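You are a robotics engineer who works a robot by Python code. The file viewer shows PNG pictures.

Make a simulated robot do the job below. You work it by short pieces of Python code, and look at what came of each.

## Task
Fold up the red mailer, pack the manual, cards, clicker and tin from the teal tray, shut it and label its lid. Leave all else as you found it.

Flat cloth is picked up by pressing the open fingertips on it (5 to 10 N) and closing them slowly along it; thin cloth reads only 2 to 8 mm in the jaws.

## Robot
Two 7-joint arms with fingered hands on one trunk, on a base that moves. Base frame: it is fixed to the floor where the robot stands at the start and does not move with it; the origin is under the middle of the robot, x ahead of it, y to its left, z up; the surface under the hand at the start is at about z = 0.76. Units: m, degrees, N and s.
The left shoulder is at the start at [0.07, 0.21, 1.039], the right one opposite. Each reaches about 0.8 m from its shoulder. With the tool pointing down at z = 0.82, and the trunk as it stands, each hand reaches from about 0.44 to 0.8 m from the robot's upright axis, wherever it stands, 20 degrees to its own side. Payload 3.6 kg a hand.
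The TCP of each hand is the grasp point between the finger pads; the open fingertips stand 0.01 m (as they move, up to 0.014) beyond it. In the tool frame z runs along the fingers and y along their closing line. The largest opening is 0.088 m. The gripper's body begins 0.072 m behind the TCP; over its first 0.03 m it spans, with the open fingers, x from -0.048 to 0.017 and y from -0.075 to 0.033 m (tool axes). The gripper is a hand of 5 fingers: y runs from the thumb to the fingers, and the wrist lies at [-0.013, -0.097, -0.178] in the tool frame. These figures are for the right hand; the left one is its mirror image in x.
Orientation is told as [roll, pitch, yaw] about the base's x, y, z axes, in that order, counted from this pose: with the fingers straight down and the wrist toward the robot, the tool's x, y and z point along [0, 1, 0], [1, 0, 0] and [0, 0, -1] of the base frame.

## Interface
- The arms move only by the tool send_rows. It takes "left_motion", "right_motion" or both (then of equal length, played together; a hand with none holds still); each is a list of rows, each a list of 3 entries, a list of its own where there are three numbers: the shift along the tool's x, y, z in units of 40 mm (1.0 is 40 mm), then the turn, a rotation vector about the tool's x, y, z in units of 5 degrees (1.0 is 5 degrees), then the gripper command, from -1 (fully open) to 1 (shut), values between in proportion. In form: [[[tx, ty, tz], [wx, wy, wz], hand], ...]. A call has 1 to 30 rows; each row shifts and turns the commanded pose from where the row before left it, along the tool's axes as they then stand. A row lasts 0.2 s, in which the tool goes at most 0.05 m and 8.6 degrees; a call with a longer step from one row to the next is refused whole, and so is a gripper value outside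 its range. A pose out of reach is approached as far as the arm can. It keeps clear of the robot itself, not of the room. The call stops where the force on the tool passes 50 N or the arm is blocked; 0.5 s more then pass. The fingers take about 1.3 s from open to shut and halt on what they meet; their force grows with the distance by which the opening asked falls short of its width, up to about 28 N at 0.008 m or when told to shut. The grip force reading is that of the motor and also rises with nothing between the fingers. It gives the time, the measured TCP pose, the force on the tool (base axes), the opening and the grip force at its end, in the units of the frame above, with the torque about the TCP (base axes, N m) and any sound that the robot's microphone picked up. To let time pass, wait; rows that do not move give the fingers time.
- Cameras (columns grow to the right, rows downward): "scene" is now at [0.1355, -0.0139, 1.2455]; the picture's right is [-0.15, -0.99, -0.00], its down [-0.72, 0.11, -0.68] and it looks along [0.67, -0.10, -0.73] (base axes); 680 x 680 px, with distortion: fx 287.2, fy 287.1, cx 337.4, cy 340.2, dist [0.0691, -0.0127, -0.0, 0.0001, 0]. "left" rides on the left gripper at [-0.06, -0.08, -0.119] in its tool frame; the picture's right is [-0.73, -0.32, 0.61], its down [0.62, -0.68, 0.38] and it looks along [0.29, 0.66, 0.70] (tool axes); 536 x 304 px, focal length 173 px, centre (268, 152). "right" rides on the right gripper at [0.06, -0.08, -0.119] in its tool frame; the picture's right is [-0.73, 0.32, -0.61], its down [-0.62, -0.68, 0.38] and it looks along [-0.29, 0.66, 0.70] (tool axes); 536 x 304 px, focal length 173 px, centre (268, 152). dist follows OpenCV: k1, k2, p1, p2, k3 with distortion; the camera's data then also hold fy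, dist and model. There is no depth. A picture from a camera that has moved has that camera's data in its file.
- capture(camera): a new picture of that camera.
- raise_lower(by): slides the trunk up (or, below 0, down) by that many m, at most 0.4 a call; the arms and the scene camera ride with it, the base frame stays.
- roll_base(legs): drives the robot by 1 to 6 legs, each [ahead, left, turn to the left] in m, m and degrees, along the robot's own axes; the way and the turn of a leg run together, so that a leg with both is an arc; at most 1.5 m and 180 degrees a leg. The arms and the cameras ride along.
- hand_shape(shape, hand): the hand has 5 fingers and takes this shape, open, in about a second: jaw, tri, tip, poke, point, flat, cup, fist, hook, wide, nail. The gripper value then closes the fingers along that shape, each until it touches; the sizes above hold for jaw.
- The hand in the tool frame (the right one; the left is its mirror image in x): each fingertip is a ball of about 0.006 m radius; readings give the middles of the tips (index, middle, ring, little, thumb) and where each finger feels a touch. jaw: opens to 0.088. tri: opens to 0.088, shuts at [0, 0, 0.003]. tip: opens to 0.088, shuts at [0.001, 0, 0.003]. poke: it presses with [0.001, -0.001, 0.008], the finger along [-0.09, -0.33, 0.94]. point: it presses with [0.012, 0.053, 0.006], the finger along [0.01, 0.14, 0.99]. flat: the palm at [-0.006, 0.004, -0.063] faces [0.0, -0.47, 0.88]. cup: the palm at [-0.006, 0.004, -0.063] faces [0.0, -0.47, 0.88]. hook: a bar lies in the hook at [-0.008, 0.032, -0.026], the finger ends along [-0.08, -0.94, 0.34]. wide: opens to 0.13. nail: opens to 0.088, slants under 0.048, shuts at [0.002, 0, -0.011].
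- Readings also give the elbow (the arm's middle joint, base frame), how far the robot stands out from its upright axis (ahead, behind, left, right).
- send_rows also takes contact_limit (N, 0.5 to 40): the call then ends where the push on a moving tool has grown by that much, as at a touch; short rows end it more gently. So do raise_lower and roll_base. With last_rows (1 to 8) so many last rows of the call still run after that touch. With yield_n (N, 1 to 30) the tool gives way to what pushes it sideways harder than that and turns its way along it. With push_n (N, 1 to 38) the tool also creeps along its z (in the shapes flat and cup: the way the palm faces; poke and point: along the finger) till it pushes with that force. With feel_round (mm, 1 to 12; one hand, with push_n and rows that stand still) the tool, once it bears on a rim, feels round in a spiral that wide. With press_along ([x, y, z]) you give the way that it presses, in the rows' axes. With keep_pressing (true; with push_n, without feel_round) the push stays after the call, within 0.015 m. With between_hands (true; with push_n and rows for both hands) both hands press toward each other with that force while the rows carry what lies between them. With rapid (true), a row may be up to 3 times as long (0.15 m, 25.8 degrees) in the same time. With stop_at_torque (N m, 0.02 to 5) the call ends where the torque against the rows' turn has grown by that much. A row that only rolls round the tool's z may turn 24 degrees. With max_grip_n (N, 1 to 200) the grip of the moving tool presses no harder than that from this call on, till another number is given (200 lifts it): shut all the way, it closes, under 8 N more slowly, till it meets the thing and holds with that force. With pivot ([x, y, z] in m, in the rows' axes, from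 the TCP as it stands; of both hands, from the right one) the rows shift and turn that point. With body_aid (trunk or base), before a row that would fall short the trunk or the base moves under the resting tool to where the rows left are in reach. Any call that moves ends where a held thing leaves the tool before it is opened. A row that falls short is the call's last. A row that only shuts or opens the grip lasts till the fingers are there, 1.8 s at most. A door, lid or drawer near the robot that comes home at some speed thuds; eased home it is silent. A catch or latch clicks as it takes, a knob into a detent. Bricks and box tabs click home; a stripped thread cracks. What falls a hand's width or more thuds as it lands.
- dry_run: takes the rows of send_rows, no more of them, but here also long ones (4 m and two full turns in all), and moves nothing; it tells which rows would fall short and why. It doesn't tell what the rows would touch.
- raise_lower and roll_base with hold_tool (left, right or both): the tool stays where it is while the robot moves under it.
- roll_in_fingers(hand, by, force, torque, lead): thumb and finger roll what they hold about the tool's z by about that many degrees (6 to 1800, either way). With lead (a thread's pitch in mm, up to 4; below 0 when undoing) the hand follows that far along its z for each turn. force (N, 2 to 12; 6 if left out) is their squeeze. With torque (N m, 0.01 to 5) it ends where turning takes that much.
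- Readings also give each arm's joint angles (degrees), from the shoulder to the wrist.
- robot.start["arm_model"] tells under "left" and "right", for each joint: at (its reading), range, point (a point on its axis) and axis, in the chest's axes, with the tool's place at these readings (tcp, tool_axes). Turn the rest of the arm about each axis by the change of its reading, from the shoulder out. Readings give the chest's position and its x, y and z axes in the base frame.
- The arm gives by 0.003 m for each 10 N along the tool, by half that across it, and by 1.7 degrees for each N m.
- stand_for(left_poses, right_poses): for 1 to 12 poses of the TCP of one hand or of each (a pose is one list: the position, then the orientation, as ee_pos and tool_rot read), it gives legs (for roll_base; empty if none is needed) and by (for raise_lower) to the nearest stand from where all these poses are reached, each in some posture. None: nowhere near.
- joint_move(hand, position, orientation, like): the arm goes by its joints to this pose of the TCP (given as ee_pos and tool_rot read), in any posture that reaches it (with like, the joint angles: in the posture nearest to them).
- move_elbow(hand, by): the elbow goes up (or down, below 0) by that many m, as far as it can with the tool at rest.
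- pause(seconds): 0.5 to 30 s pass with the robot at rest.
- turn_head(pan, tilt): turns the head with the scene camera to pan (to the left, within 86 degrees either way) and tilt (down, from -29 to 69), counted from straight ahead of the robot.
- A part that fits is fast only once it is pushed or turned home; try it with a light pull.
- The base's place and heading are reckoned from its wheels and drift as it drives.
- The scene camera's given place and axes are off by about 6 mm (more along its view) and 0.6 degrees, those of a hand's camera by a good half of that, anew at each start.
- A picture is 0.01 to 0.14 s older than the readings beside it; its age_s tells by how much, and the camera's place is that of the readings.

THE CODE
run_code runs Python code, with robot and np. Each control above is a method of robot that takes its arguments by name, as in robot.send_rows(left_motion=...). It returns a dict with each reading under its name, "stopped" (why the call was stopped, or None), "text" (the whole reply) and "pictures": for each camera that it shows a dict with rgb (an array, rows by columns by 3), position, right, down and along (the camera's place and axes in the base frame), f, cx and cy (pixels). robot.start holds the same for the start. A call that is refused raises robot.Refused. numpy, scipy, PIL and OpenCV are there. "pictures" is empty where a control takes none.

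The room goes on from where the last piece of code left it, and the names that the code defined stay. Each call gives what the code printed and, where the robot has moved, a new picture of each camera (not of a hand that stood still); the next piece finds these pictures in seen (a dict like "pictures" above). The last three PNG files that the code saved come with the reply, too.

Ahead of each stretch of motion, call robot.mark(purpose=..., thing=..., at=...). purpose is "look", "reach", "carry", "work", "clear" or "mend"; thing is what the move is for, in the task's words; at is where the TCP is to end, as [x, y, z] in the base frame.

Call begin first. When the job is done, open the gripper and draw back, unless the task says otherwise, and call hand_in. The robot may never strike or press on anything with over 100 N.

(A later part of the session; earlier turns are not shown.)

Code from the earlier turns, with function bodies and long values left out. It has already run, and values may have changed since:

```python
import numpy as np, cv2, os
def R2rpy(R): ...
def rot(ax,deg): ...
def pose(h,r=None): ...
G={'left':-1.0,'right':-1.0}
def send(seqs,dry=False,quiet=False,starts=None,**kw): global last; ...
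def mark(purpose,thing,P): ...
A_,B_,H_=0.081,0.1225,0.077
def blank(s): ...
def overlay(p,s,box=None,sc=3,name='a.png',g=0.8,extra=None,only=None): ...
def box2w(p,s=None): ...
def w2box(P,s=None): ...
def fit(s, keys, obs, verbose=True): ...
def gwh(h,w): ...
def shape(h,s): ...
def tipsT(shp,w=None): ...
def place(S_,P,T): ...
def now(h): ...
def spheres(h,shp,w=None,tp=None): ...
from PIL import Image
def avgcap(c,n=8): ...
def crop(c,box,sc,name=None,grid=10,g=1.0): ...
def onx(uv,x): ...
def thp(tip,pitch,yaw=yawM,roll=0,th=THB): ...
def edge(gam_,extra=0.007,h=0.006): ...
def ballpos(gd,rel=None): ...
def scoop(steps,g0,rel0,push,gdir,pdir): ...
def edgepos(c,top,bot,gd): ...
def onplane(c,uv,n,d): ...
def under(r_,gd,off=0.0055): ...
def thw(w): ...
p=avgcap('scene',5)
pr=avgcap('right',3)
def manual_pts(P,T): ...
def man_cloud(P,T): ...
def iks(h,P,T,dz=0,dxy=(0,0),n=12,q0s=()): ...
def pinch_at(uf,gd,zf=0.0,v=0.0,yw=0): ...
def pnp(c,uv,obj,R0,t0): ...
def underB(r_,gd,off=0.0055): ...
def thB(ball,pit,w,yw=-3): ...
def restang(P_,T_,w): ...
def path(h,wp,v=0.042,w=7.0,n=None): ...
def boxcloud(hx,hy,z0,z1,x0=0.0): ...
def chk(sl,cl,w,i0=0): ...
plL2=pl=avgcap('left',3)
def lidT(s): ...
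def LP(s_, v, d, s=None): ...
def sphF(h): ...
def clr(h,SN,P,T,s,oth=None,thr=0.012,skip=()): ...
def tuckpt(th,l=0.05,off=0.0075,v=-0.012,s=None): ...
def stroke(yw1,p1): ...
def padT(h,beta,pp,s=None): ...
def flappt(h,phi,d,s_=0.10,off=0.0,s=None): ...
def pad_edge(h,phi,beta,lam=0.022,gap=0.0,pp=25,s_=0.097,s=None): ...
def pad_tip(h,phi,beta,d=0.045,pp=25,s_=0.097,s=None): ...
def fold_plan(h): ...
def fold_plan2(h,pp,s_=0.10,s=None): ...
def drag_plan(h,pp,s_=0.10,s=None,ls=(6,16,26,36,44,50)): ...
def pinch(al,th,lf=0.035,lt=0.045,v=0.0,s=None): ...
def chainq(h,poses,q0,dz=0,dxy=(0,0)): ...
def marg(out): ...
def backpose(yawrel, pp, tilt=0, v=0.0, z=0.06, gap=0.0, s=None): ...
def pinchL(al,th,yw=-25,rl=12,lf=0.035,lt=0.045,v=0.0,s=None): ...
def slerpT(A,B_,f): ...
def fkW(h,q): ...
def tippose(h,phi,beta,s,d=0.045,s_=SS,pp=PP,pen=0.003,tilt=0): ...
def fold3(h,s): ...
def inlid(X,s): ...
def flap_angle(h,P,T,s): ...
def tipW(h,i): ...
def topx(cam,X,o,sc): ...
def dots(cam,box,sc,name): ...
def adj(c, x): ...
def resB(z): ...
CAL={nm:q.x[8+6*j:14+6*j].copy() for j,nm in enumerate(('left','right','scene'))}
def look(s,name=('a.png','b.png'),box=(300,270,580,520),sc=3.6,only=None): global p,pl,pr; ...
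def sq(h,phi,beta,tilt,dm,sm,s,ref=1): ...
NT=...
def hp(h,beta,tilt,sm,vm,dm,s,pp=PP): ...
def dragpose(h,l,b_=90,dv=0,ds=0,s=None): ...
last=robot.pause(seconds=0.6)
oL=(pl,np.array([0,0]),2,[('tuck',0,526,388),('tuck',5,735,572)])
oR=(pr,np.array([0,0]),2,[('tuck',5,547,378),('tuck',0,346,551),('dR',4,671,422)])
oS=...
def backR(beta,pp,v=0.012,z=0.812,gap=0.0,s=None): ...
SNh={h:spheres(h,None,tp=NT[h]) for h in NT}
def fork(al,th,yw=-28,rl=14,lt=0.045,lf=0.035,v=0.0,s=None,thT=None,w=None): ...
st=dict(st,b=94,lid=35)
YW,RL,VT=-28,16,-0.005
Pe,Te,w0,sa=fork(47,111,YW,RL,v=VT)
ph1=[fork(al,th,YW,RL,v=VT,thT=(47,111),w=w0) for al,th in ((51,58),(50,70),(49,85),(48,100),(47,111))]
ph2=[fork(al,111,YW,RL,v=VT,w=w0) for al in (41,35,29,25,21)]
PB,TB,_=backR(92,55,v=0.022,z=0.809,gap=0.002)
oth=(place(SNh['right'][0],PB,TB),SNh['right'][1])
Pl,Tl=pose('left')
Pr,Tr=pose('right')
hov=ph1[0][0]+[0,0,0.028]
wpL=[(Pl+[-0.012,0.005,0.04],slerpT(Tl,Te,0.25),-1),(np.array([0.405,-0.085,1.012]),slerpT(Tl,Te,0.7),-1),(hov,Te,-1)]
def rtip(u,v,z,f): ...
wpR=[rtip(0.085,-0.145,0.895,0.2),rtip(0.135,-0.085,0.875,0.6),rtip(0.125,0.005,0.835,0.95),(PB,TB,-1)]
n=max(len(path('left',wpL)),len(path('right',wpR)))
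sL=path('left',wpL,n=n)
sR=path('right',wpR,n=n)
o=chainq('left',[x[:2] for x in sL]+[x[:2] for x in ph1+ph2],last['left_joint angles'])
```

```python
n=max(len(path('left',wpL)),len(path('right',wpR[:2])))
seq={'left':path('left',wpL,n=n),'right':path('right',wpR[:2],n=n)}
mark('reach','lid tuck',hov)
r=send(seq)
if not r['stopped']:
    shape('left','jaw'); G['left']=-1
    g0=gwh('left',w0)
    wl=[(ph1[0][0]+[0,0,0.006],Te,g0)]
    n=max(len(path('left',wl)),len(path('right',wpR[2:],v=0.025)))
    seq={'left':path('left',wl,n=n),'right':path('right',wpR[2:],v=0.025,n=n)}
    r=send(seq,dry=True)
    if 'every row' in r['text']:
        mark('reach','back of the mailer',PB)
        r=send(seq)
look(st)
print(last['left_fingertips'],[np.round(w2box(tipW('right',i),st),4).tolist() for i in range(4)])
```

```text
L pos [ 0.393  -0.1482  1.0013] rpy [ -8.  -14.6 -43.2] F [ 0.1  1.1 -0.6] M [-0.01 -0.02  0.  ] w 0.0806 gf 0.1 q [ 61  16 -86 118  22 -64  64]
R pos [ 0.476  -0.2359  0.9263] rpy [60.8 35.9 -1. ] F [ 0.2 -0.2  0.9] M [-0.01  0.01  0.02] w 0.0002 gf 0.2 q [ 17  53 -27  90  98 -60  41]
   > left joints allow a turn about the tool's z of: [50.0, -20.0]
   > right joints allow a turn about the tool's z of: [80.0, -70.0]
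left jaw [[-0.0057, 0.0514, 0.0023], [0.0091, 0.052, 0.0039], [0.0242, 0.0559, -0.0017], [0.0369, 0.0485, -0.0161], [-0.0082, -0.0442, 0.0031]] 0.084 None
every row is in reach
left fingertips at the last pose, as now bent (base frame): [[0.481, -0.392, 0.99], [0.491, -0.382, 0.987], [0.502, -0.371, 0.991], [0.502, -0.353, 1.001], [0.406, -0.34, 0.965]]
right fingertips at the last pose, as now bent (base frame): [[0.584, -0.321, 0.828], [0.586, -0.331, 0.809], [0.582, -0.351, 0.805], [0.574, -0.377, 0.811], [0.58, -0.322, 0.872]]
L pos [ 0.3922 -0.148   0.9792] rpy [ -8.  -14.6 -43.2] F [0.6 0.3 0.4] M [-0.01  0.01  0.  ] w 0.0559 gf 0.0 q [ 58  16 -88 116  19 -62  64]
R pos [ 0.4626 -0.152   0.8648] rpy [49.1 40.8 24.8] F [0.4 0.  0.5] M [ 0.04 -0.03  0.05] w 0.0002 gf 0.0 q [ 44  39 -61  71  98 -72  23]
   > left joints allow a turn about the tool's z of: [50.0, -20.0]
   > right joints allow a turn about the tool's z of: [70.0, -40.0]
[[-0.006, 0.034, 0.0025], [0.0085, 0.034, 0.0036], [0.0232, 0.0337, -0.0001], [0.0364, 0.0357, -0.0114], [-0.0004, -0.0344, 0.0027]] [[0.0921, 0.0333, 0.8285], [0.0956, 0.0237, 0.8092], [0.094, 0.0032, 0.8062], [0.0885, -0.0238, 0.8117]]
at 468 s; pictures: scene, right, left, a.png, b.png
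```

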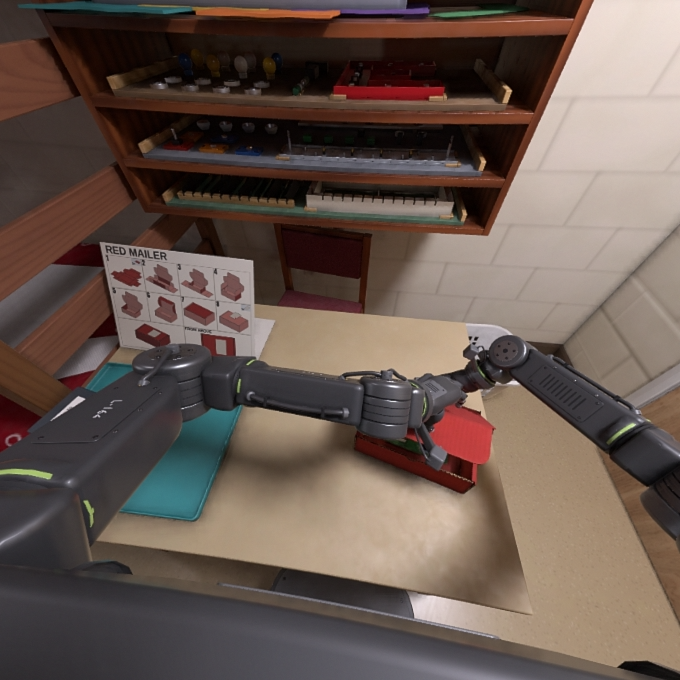

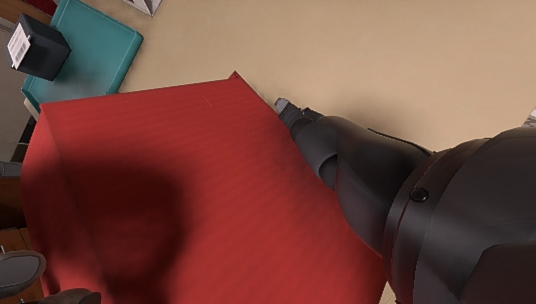

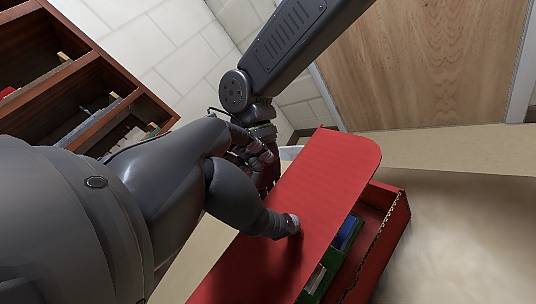

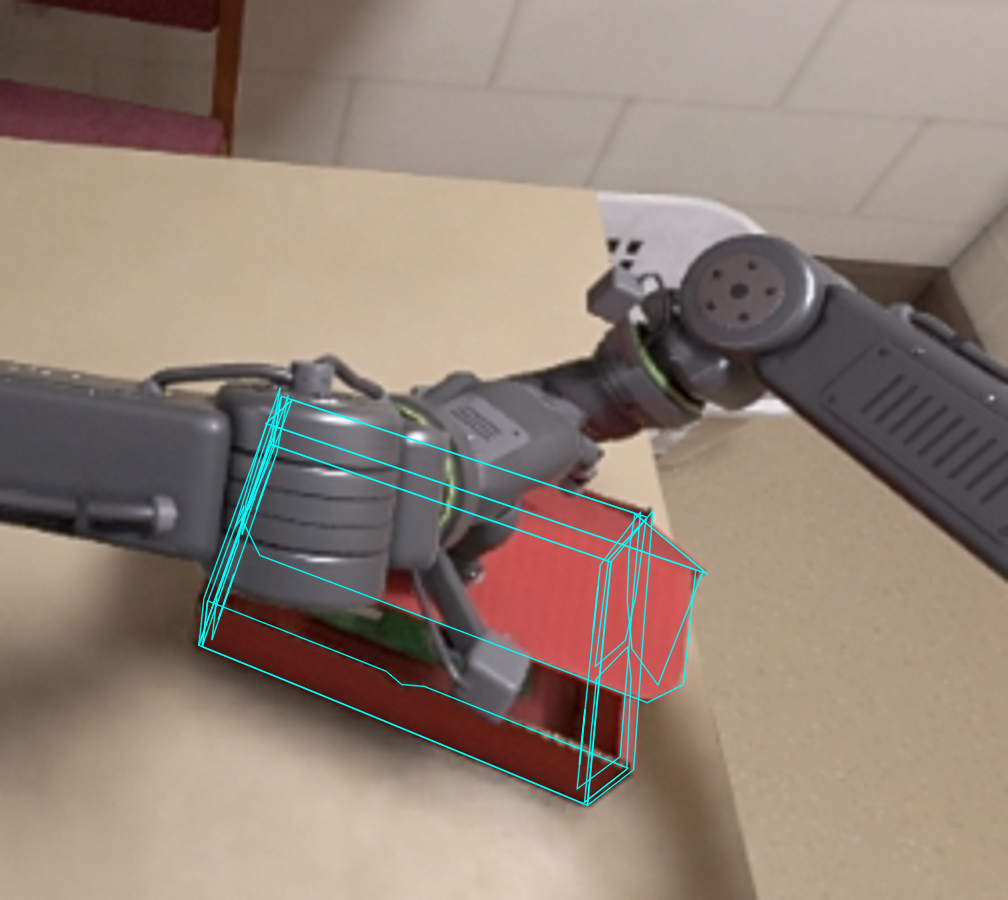

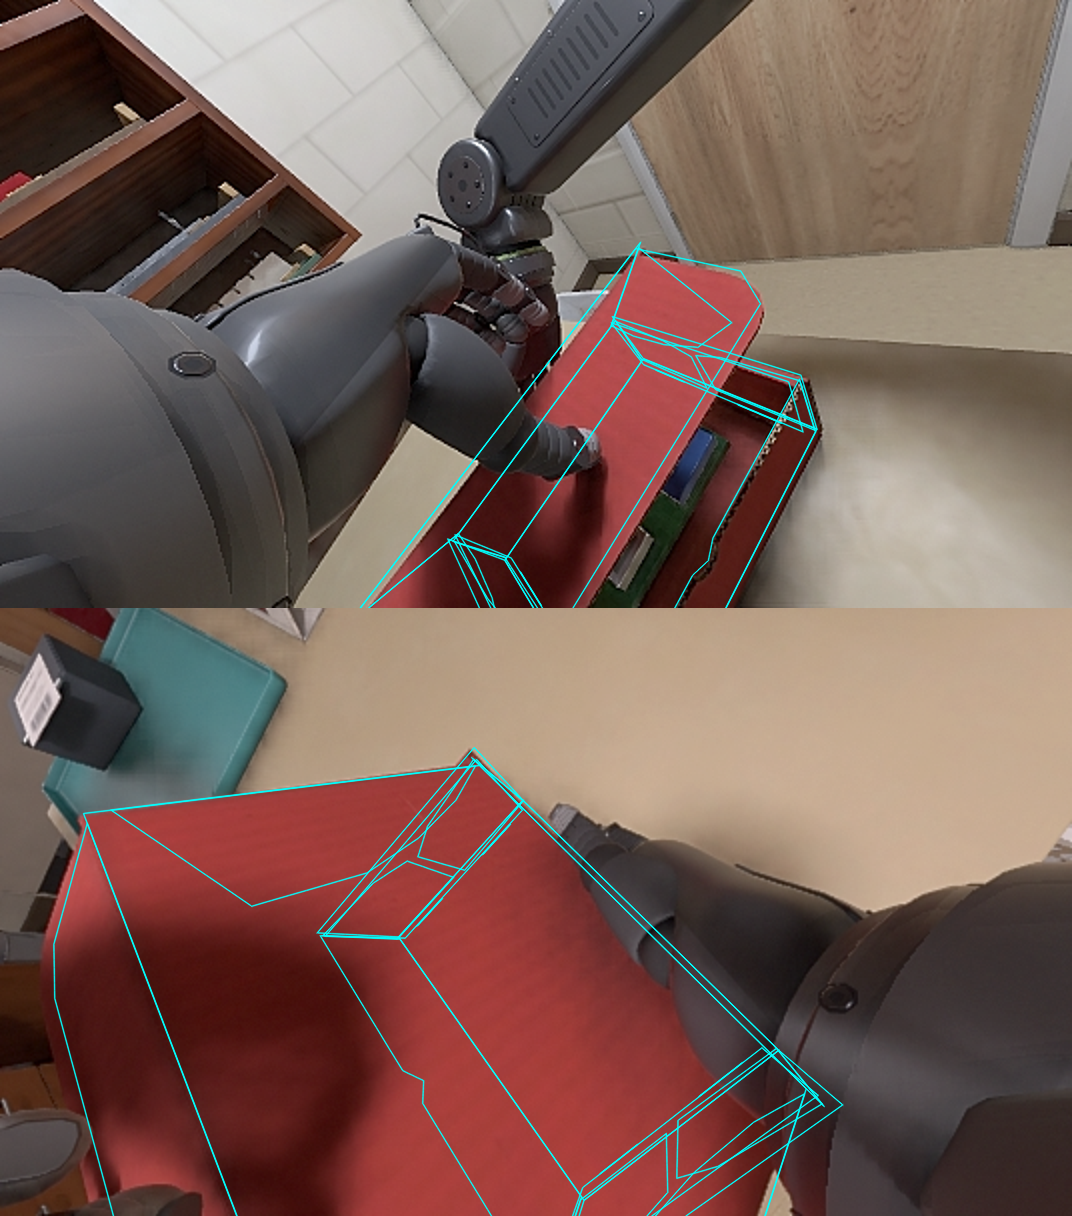

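```python
sb=lambda b_:dict(st,b=b_)
ph1=[fork(al,th,YW,RL,v=VT,thT=(47,111),w=w0,s=sb(b_)) for al,th,b_ in ((51,58,94),(50,70,93),(49,85,92),(48,100,90.5),(47,111,90))]
ph2=[fork(al,111,YW,RL,v=VT,w=w0,s=sb(90)) for al in (42,37,32)]
sL=path('left',[(P,T,g0) for P,T,w,sa in ph1+ph2],v=0.009,w=4)
sL+=[sL[-1]]*3; n=len(sL); print(n)
Pr,Tr=pose('right'); uvec=rot([0,0,1],st['yaw'])@np.array([1.,0,0])
sR=[(Pr-uvec*0.0025*min(1,(i+1)/3),Tr,-1) for i in range(n)]
seq={'left':sL,'right':sR}
r=send(seq,dry=True)
if 'every row' in r['text']:
    mark('work','lid tuck',sL[-1][0])
    r=send(seq)
    st=dict(st,b=90,lid=58,tuck=108); look(st)
    print(last['left_fingertips'],[np.round(w2box(tipW('right',i),st),4).tolist() for i in range(4)])
```

```text
15
every row is in reach
left fingertips at the last pose, as now bent (base frame): [[0.463, -0.383, 0.908], [0.472, -0.372, 0.908], [0.48, -0.36, 0.911], [0.485, -0.348, 0.922], [0.419, -0.341, 0.877]]
right fingertips at the last pose, as now bent (base frame): [[0.582, -0.321, 0.827], [0.583, -0.331, 0.809], [0.58, -0.351, 0.805], [0.571, -0.377, 0.811], [0.577, -0.322, 0.872]]
L pos [ 0.388  -0.1481  0.8958] rpy [ -0.1 -27.7 -46.1] F [-3.   1.   2.9] M [0.07 0.09 0.04] w 0.0569 gf 0.1 q [ 42  17 -93 107 -16 -50  69]
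R pos [ 0.4605 -0.1508  0.8647] rpy [49.1 40.8 24.8] F [-0.3  0.5  0.5] M [-0.02 -0.04  0.  ] w 0.0002 gf 0.0 q [ 44  39 -61  71  98 -71  23]
   > left_mean force: [-2.5, 0.27, 2.48]
   > left_touch: [[-0.0068, 0.0292, 0.006], -, -, -, [0.0034, -0.0312, 0.0052]]
   > right_mean force: [-0.37, 0.09, 0.09]
   > left joints allow a turn about the tool's z of: [230.0, -60.0]
   > right joints allow a turn about the tool's z of: [70.0, -40.0]
[[-0.006, 0.034, 0.0025], [0.0085, 0.034, 0.0036], [0.0232, 0.0337, -0.0001], [0.0364, 0.0357, -0.0114], [0.0016, -0.0342, 0.0033]] [[0.0898, 0.0339, 0.8284], [0.0932, 0.0244, 0.8091], [0.0916, 0.0038, 0.8061], [0.0913, -0.0227, 0.8123]]
at 471 s; pictures: scene, left, a.png, b.png
```

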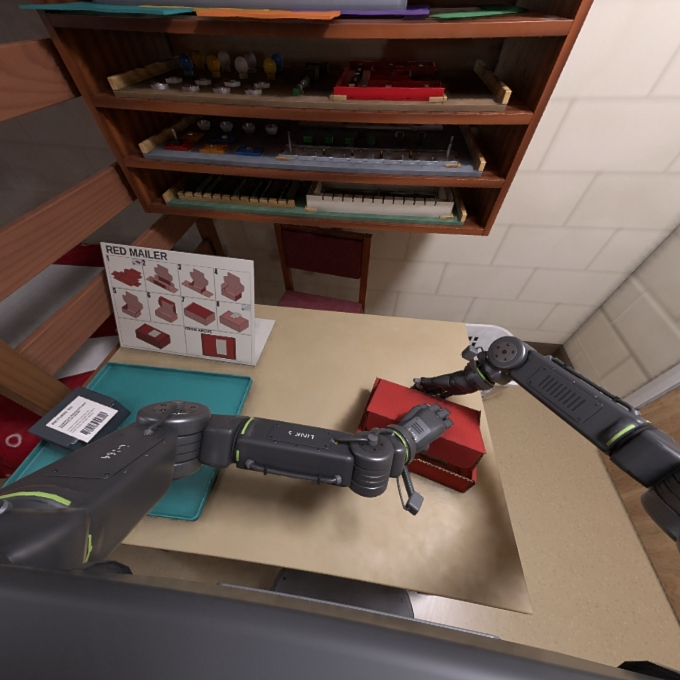

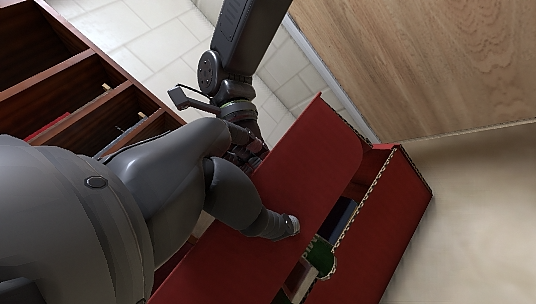

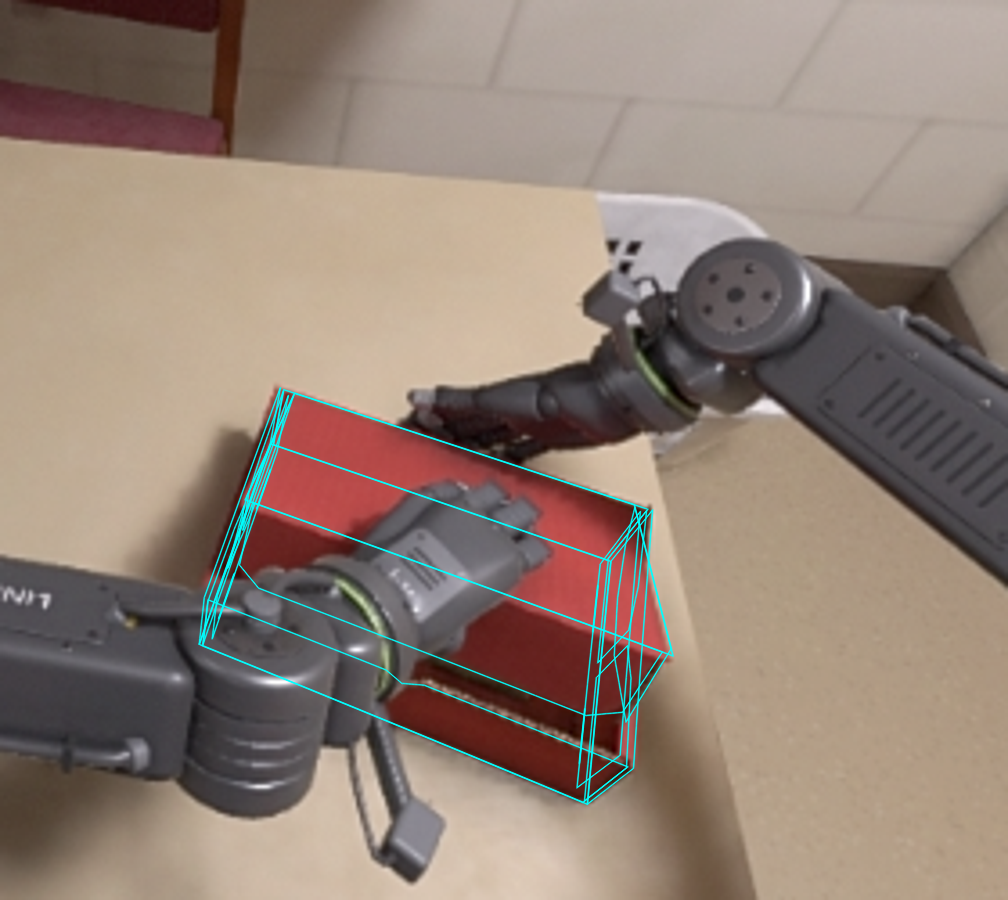

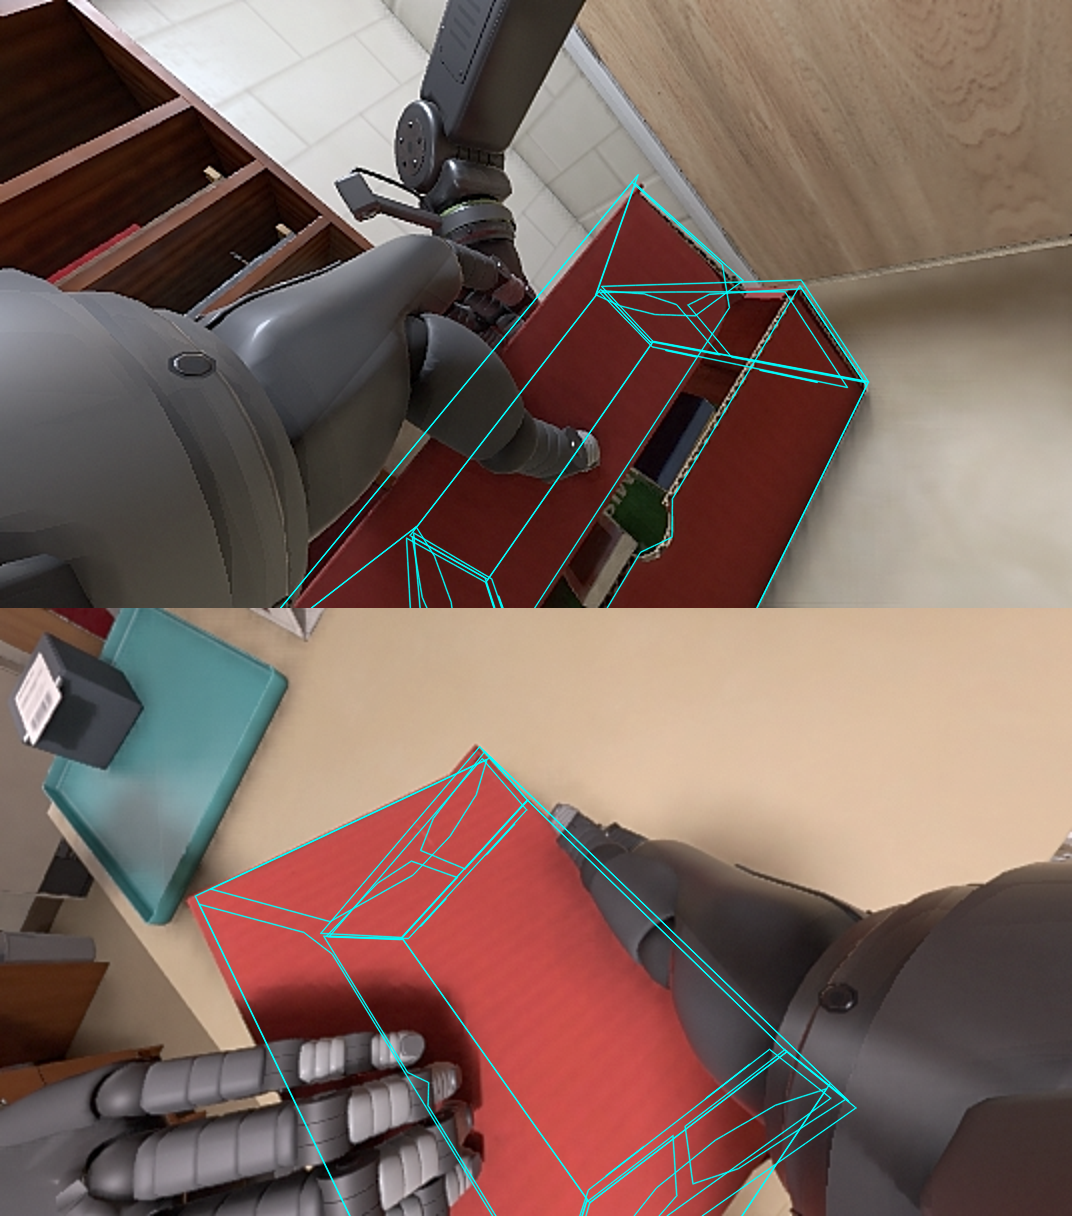

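```python
pa=adj(avgcap('scene',6),CAL['scene']); la=adj(avgcap('left',4),CAL['left'])
im=crop(pa,(405,425,500,500),10,'c1.png',g=0.55); crop(la,(270,80,450,304),4.5,'c2.png',g=0.6)
for th in (100,105,110,115):
    b_=blank(dict(st,tuck=th))['tuck'][1]; X=(b_[2]*0.25+b_[3]*0.75)
    print(th,np.round(w2box(X,st),4),topx(pa,X,(405,425),10),topx(la,X,(270,80),4.5))
print('apex',topx(pa,blank(st)['tuck'][1][5],(405,425),10),topx(la,blank(st)['tuck'][1][5],(270,80),4.5),'f top',topx(pa,box2w([-A_,-0.0465,0.838],st),(405,425),10),topx(la,box2w([-A_,-0.0465,0.838],st),(270,80),4.5))
```

```text
100 [-0.0784 -0.0465  0.8568] [329. 380.] [333. 523.]
105 [-0.0726 -0.0465  0.8548] [331. 356.] [315. 521.]
110 [-0.0667 -0.0465  0.8532] [333. 330.] [295. 517.]
115 [-0.0607 -0.0465  0.8522] [337. 303.] [276. 512.]
apex [788. 260.] [206.  49.] f top [303. 423.] [403. 588.]
at 471 s; pictures: c1.png, c2.png
```

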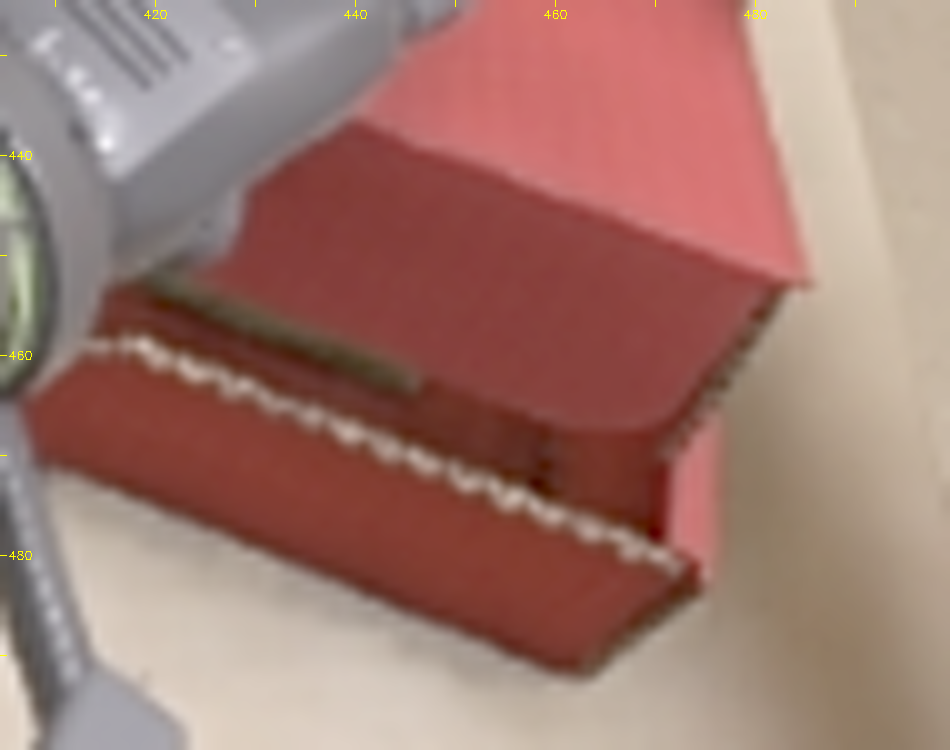

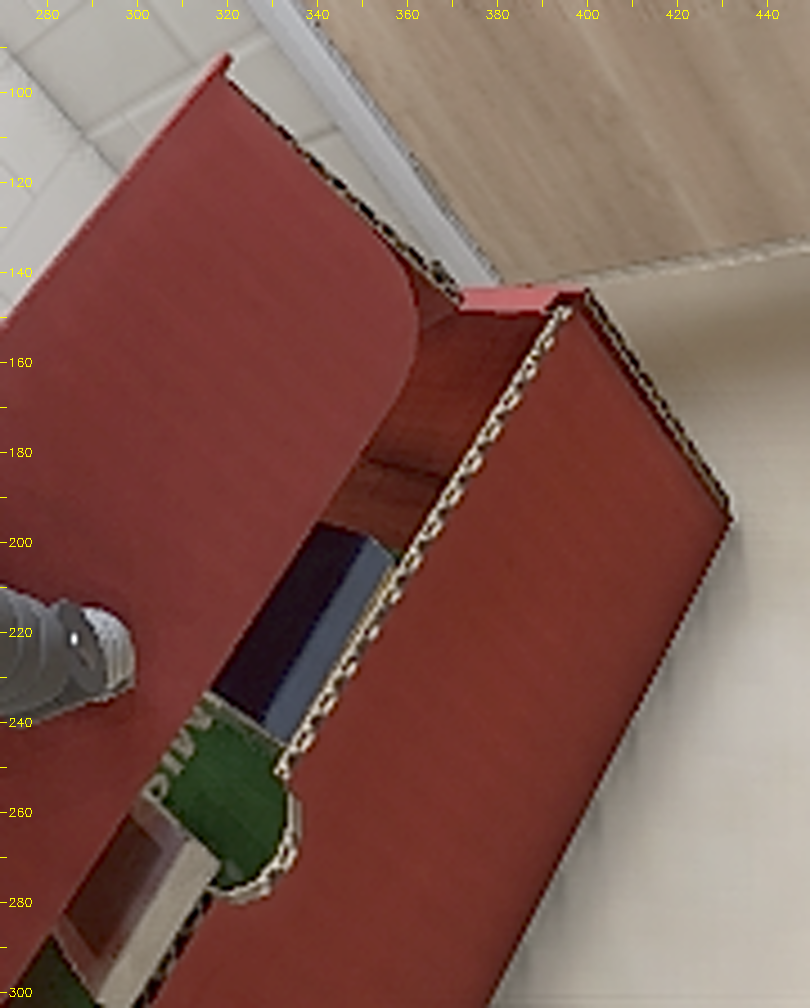

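```python
P20,T20,_,s20=fork(21,111,YW,RL,v=VT,w=w0,s=sb(90))
ci=inlid(P20+T20@(tipsT('jaw',w0)[0]*[-1,1,1]),s20); print(ci)
vax=rot([0,0,1],st['yaw'])@np.array([0,1.,0])
def presspose(al,dp,w,ds=0.0):
    sa=dict(st,lid=90-al,b=90,tuck=90+0.45*al); T=rot(vax,dp)@T20
    tp=tipsT('jaw',w)*[-1,1,1]; P=LP(ci[0]+ds,ci[1],ci[2],sa)-T@tp[0]
    pen=max(inlid(P+T@x,sa)[2] for x in tp[:4])-ci[2]
    return P+pen*(LP(0,0,-1,sa)-LP(0,0,0,sa)),T,w,sa
ph3=[fork(al,111,YW,RL,v=VT,w=w0,s=sb(90)) for al in (27,21)]
ph4=[presspose(*a) for a in ((18,5,0.061),(14,11,0.071),(9,15,0.082),(4,17,0.088),(0.5,18,0.088))]
oth=now('right')
for P,T,w,sa in ph3+ph4:
    print(np.round(P,3),np.round(R2rpy(T)),clr('left',spheres('left','jaw',w),P,T,sa,oth=oth,thr=0.015),np.round(w2box(P+T@(tipsT('jaw',w)[4]),st),3))
o=chainq('left',[x[:2] for x in ph3+ph4],last['left_joint angles']); print(marg(o))
```

```text
[ 0.1231 -0.0411 -0.0071]
[ 0.385 -0.147  0.885] [  3. -32. -48.] ['lid:f0_8 0', 'tuck:th_10 -0'] [-0.071 -0.005  0.866]
[ 0.381 -0.146  0.872] [  7. -37. -50.] ['f:th_10 8', 'lid:f0_8 0', 'tuck:th_10 0'] [-0.073 -0.005  0.85 ]
[ 0.376 -0.143  0.866] [  4. -33. -48.] ['f:th_10 3', 'lid:f0_8 0', 'tuck:th_10 -1'] [-0.083 -0.002  0.845]
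[ 0.369 -0.139  0.858] [  0. -28. -46.] ['f:th_10 9', 'lid:f0_8 0', 'tuck:th_10 13'] [-0.097  0.002  0.837]
[ 0.362 -0.135  0.846] [ -2. -24. -45.] ['lid:f0_8 0'] [-0.11   0.007  0.827]
[ 0.357 -0.132  0.836] [ -3. -22. -45.] ['lid:f1_8 0'] [-0.118  0.01   0.816]
[ 0.356 -0.132  0.83 ] [ -4. -22. -45.] ['lid:f1_8 0'] [-0.12   0.01   0.811]
(33, np.float64(0.0))
at 471 s; pictures: none, as the robot has not moved
```

```python
ph4=[presspose(*a) for a in ((19,7,0.061),(14.5,12,0.071),(9,15,0.082))]
sL=path('left',[(P,T,gwh('left',w)) for P,T,w,sa in ph3+ph4],v=0.006,w=3); sL+=[sL[-1]]*3; print(len(sL))
r=send({'left':sL},dry=True)
if 'every row' in r['text']:
    mark('work','mailer lid',sL[-1][0])
    r=send({'left':sL},contact_limit=10)
    st=dict(st,b=90,lid=81,tuck=93); look(st)
```

```text
16
every row is in reach
left fingertips at the last pose, as now bent (base frame): [[0.436, -0.373, 0.857], [0.445, -0.362, 0.857], [0.453, -0.35, 0.859], [0.459, -0.338, 0.869], [0.391, -0.33, 0.829]]
L pos [ 0.3623 -0.1341  0.8471] rpy [ -2.2 -24.4 -45.2] F [ 1.9 -1.1  3.2] M [-0.06 -0.09  0.04] w 0.0801 gf 0.0 q [ 37  19 -95 104 -20 -47  72]
   > left_mean force: [1.3, -0.45, 2.73]
   > left_touch: [[-0.0057, 0.0436, 0.0073], [0.0088, 0.0439, 0.0086], -, -, -]
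   > right_mean force: [0.73, 0.03, -0.07]
   > left joints allow a turn about the tool's z of: [140.0, -70.0]
at 475 s; pictures: scene, left, a.png, b.png
```

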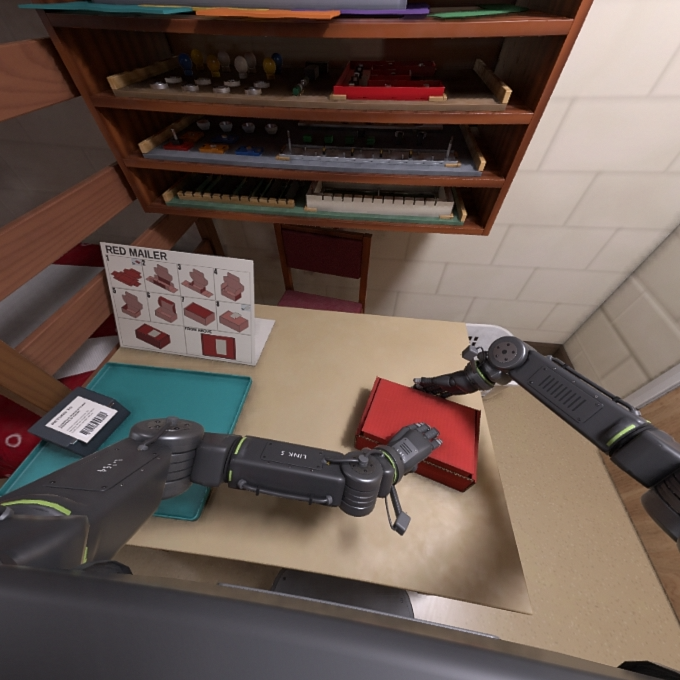

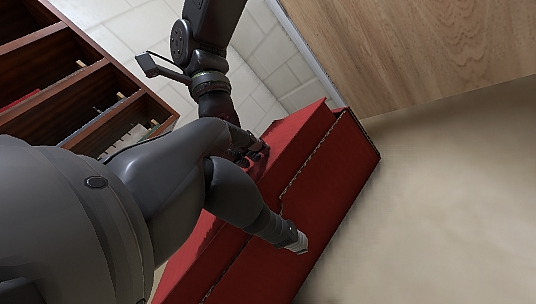

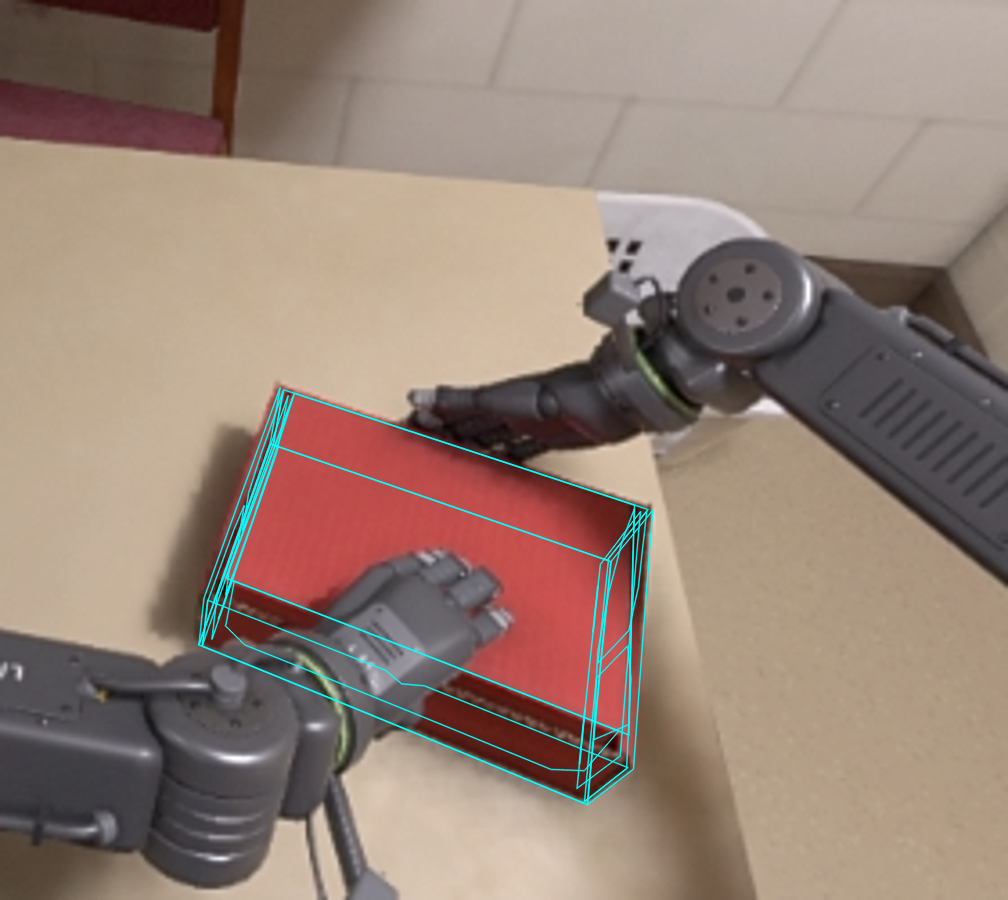

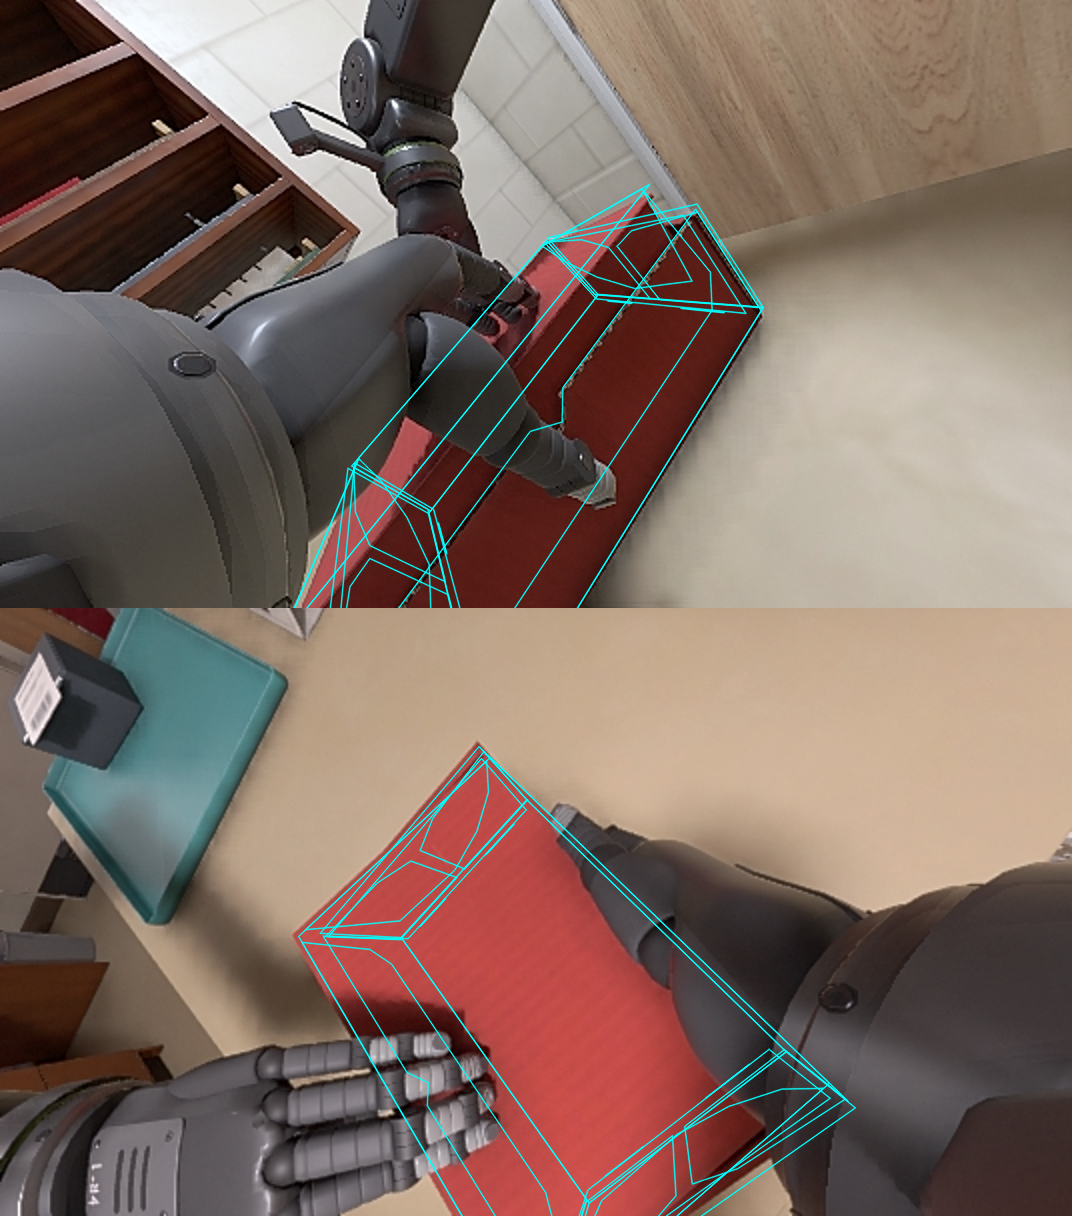

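```python
ph5=[presspose(*a) for a in ((4,16,0.082),(0,16,0.082),(-3.5,16,0.082))]
sL=path('left',[(P,T,G['left']) for P,T,w,sa in ph5],v=0.004,w=3); sL+=[sL[-1]]*3; print(len(sL))
mark('work','mailer lid',sL[-1][0])
r=send({'left':sL},contact_limit=9)
print([np.round(w2box(tipW('left',i),st),4).tolist() for i in range(4)])
st=dict(st,b=90,lid=90,tuck=90); look(st)
```

```text
12
STOPPED: stopped in row 10 (left hand): the force on the tool changed by as much as was asked; the commanded pose now lies on the row's line, as far along as the tool got
L pos [ 0.3586 -0.1329  0.8267] rpy [ -2.4 -24.4 -45.2] F [-0.7  0.8  2. ] M [-0.11 -0.11 -0.01] w 0.0804 gf 0.0 q [ 34  19 -94 101 -24 -44  74]
   > left_touch: [[-0.0056, 0.0421, 0.0075], -, -, -, -]
   > left joints allow a turn about the tool's z of: [150.0, -70.0]
   > stopped in row 10 (left hand): the force on the tool changed by as much as was asked; the commanded pose now lies on the row's line, as far along as the tool got
[[-0.0441, -0.0391, 0.8415], [-0.036, -0.0277, 0.8427], [-0.0283, -0.0163, 0.8453], [-0.0269, -0.0014, 0.8581]]
at 478 s; pictures: scene, right, left, a.png, b.png
```

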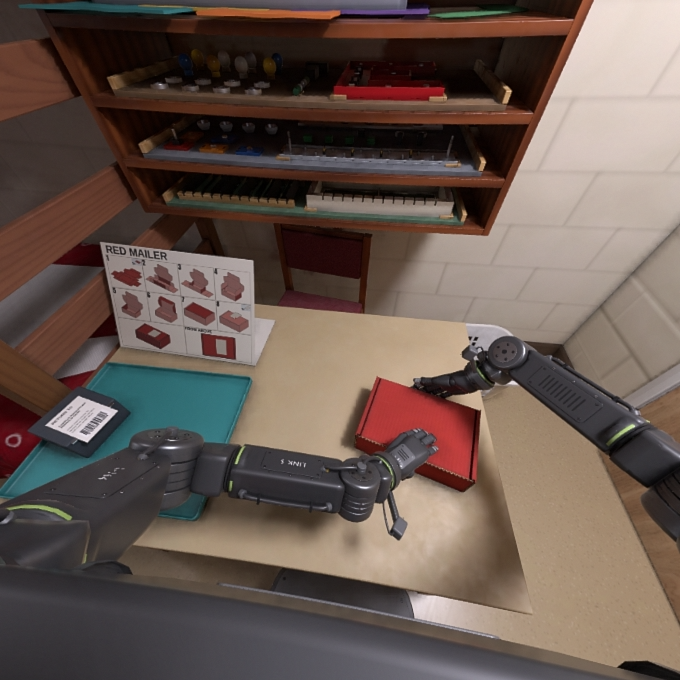

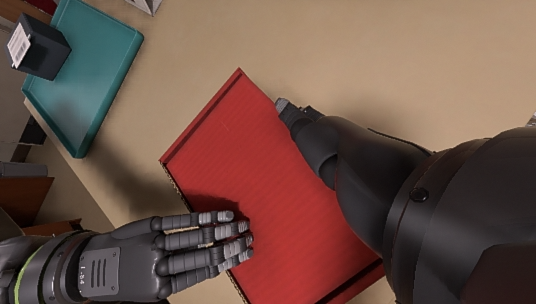

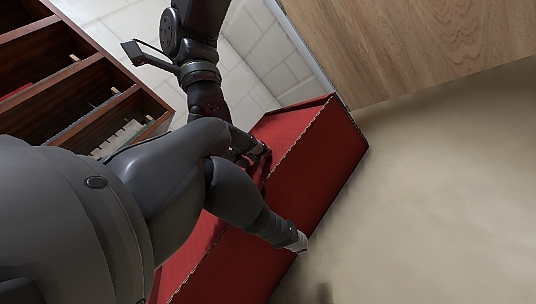

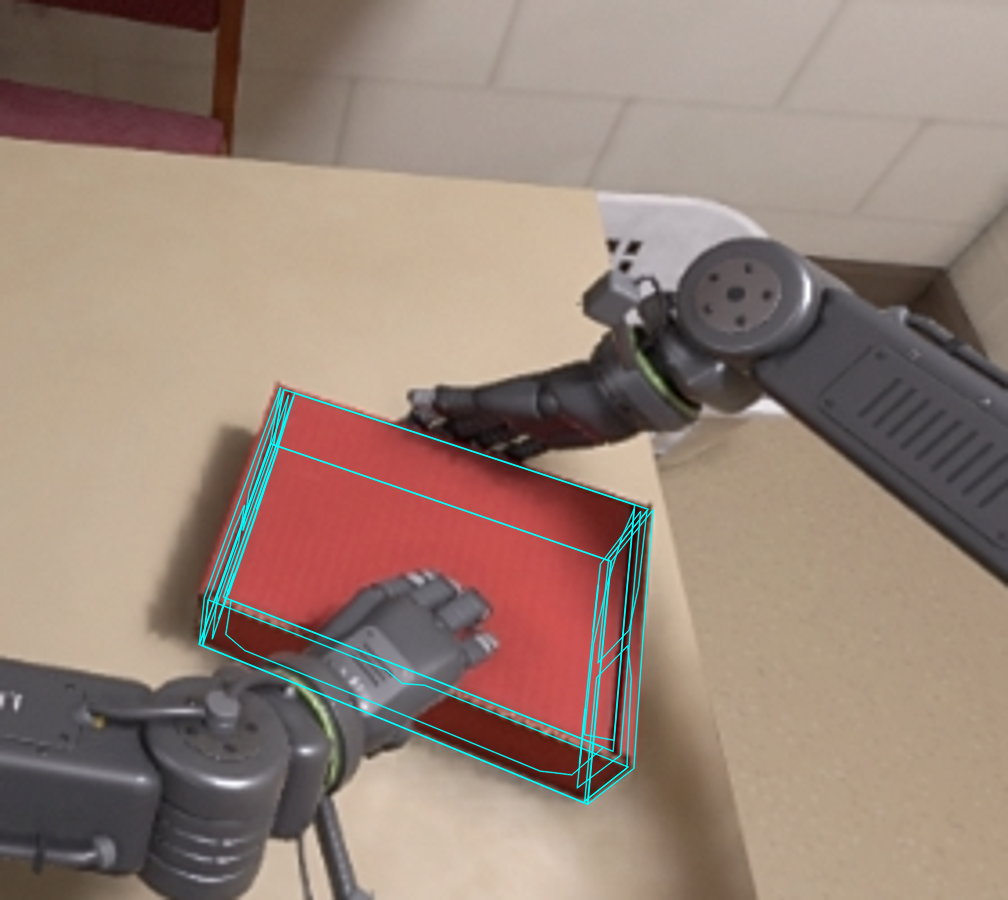

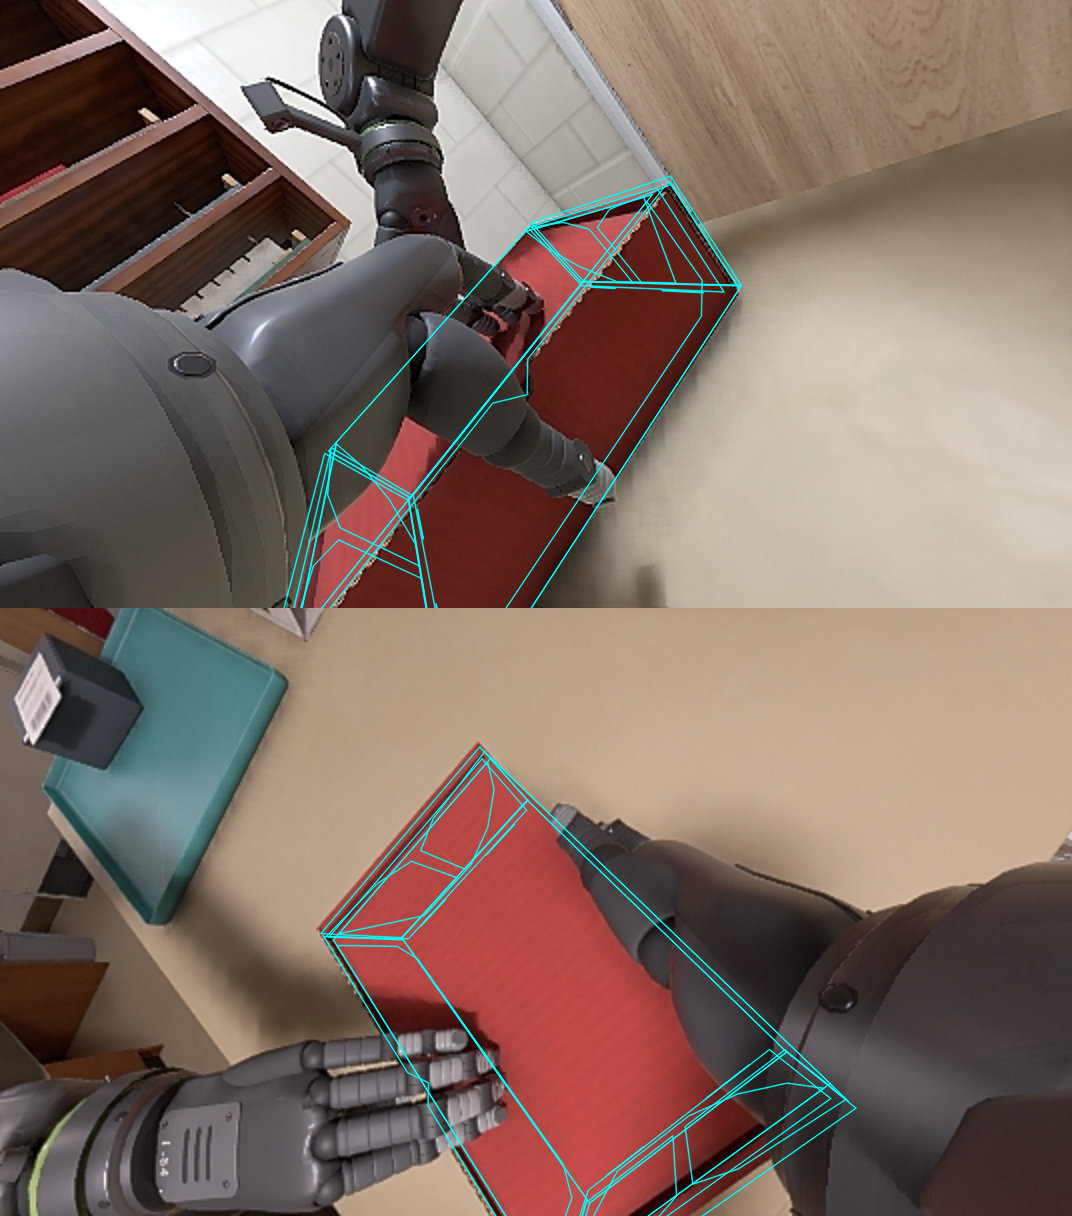

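```python
Pl,Tl=pose('left'); Pr,Tr=pose('right')
wl=[(Pl+[0,0,0.012],Tl,G['left']),(Pl+[-0.008,0.015,0.06],Tl,G['left'])]
wr=[(Pr+uvec*0.012+[0,0,0.01],Tr,-1),(Pr+uvec*0.015+[0,-0.02,0.06],Tr,-1)]
seq={'left':path('left',wl,v=0.012,n=6),'right':path('right',wr,v=0.012,n=6)}
n=max(len(v) for v in seq.values()); seq={'left':path('left',wl,v=0.012,n=n),'right':path('right',wr,v=0.012,n=n)}
r=send(seq,dry=True)
if 'every row' in r['text']:
    mark('clear','mailer lid',wl[-1][0])
    r=send(seq)
    look(st)
```

```text
every row is in reach
left fingertips at the last pose, as now bent (base frame): [[0.429, -0.364, 0.9], [0.44, -0.355, 0.902], [0.448, -0.344, 0.904], [0.451, -0.329, 0.917], [0.367, -0.31, 0.865]]
right fingertips at the last pose, as now bent (base frame): [[0.6, -0.341, 0.887], [0.601, -0.352, 0.868], [0.598, -0.372, 0.865], [0.594, -0.398, 0.871], [0.595, -0.343, 0.932]]
L pos [ 0.3504 -0.1192  0.8867] rpy [ -2.4 -24.  -45.1] F [ 0.9  1.1 -1.3] M [ 0.03 -0.01 -0.03] w 0.079 gf 0.1 q [ 39  23 -93 115 -15 -53  68]
R pos [ 0.476  -0.1753  0.9255] rpy [49.1 40.8 24.8] F [-0.4 -0.3 -0.1] M [ 0.01 -0.02 -0.05] w 0.0807 gf 0.1 q [ 56  46 -71  75 108 -72  24]
   > left joints allow a turn about the tool's z of: [140.0, -60.0]
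   > right joints allow a turn about the tool's z of: [70.0, -40.0]
at 480 s; pictures: scene, right, left, a.png, b.png
```

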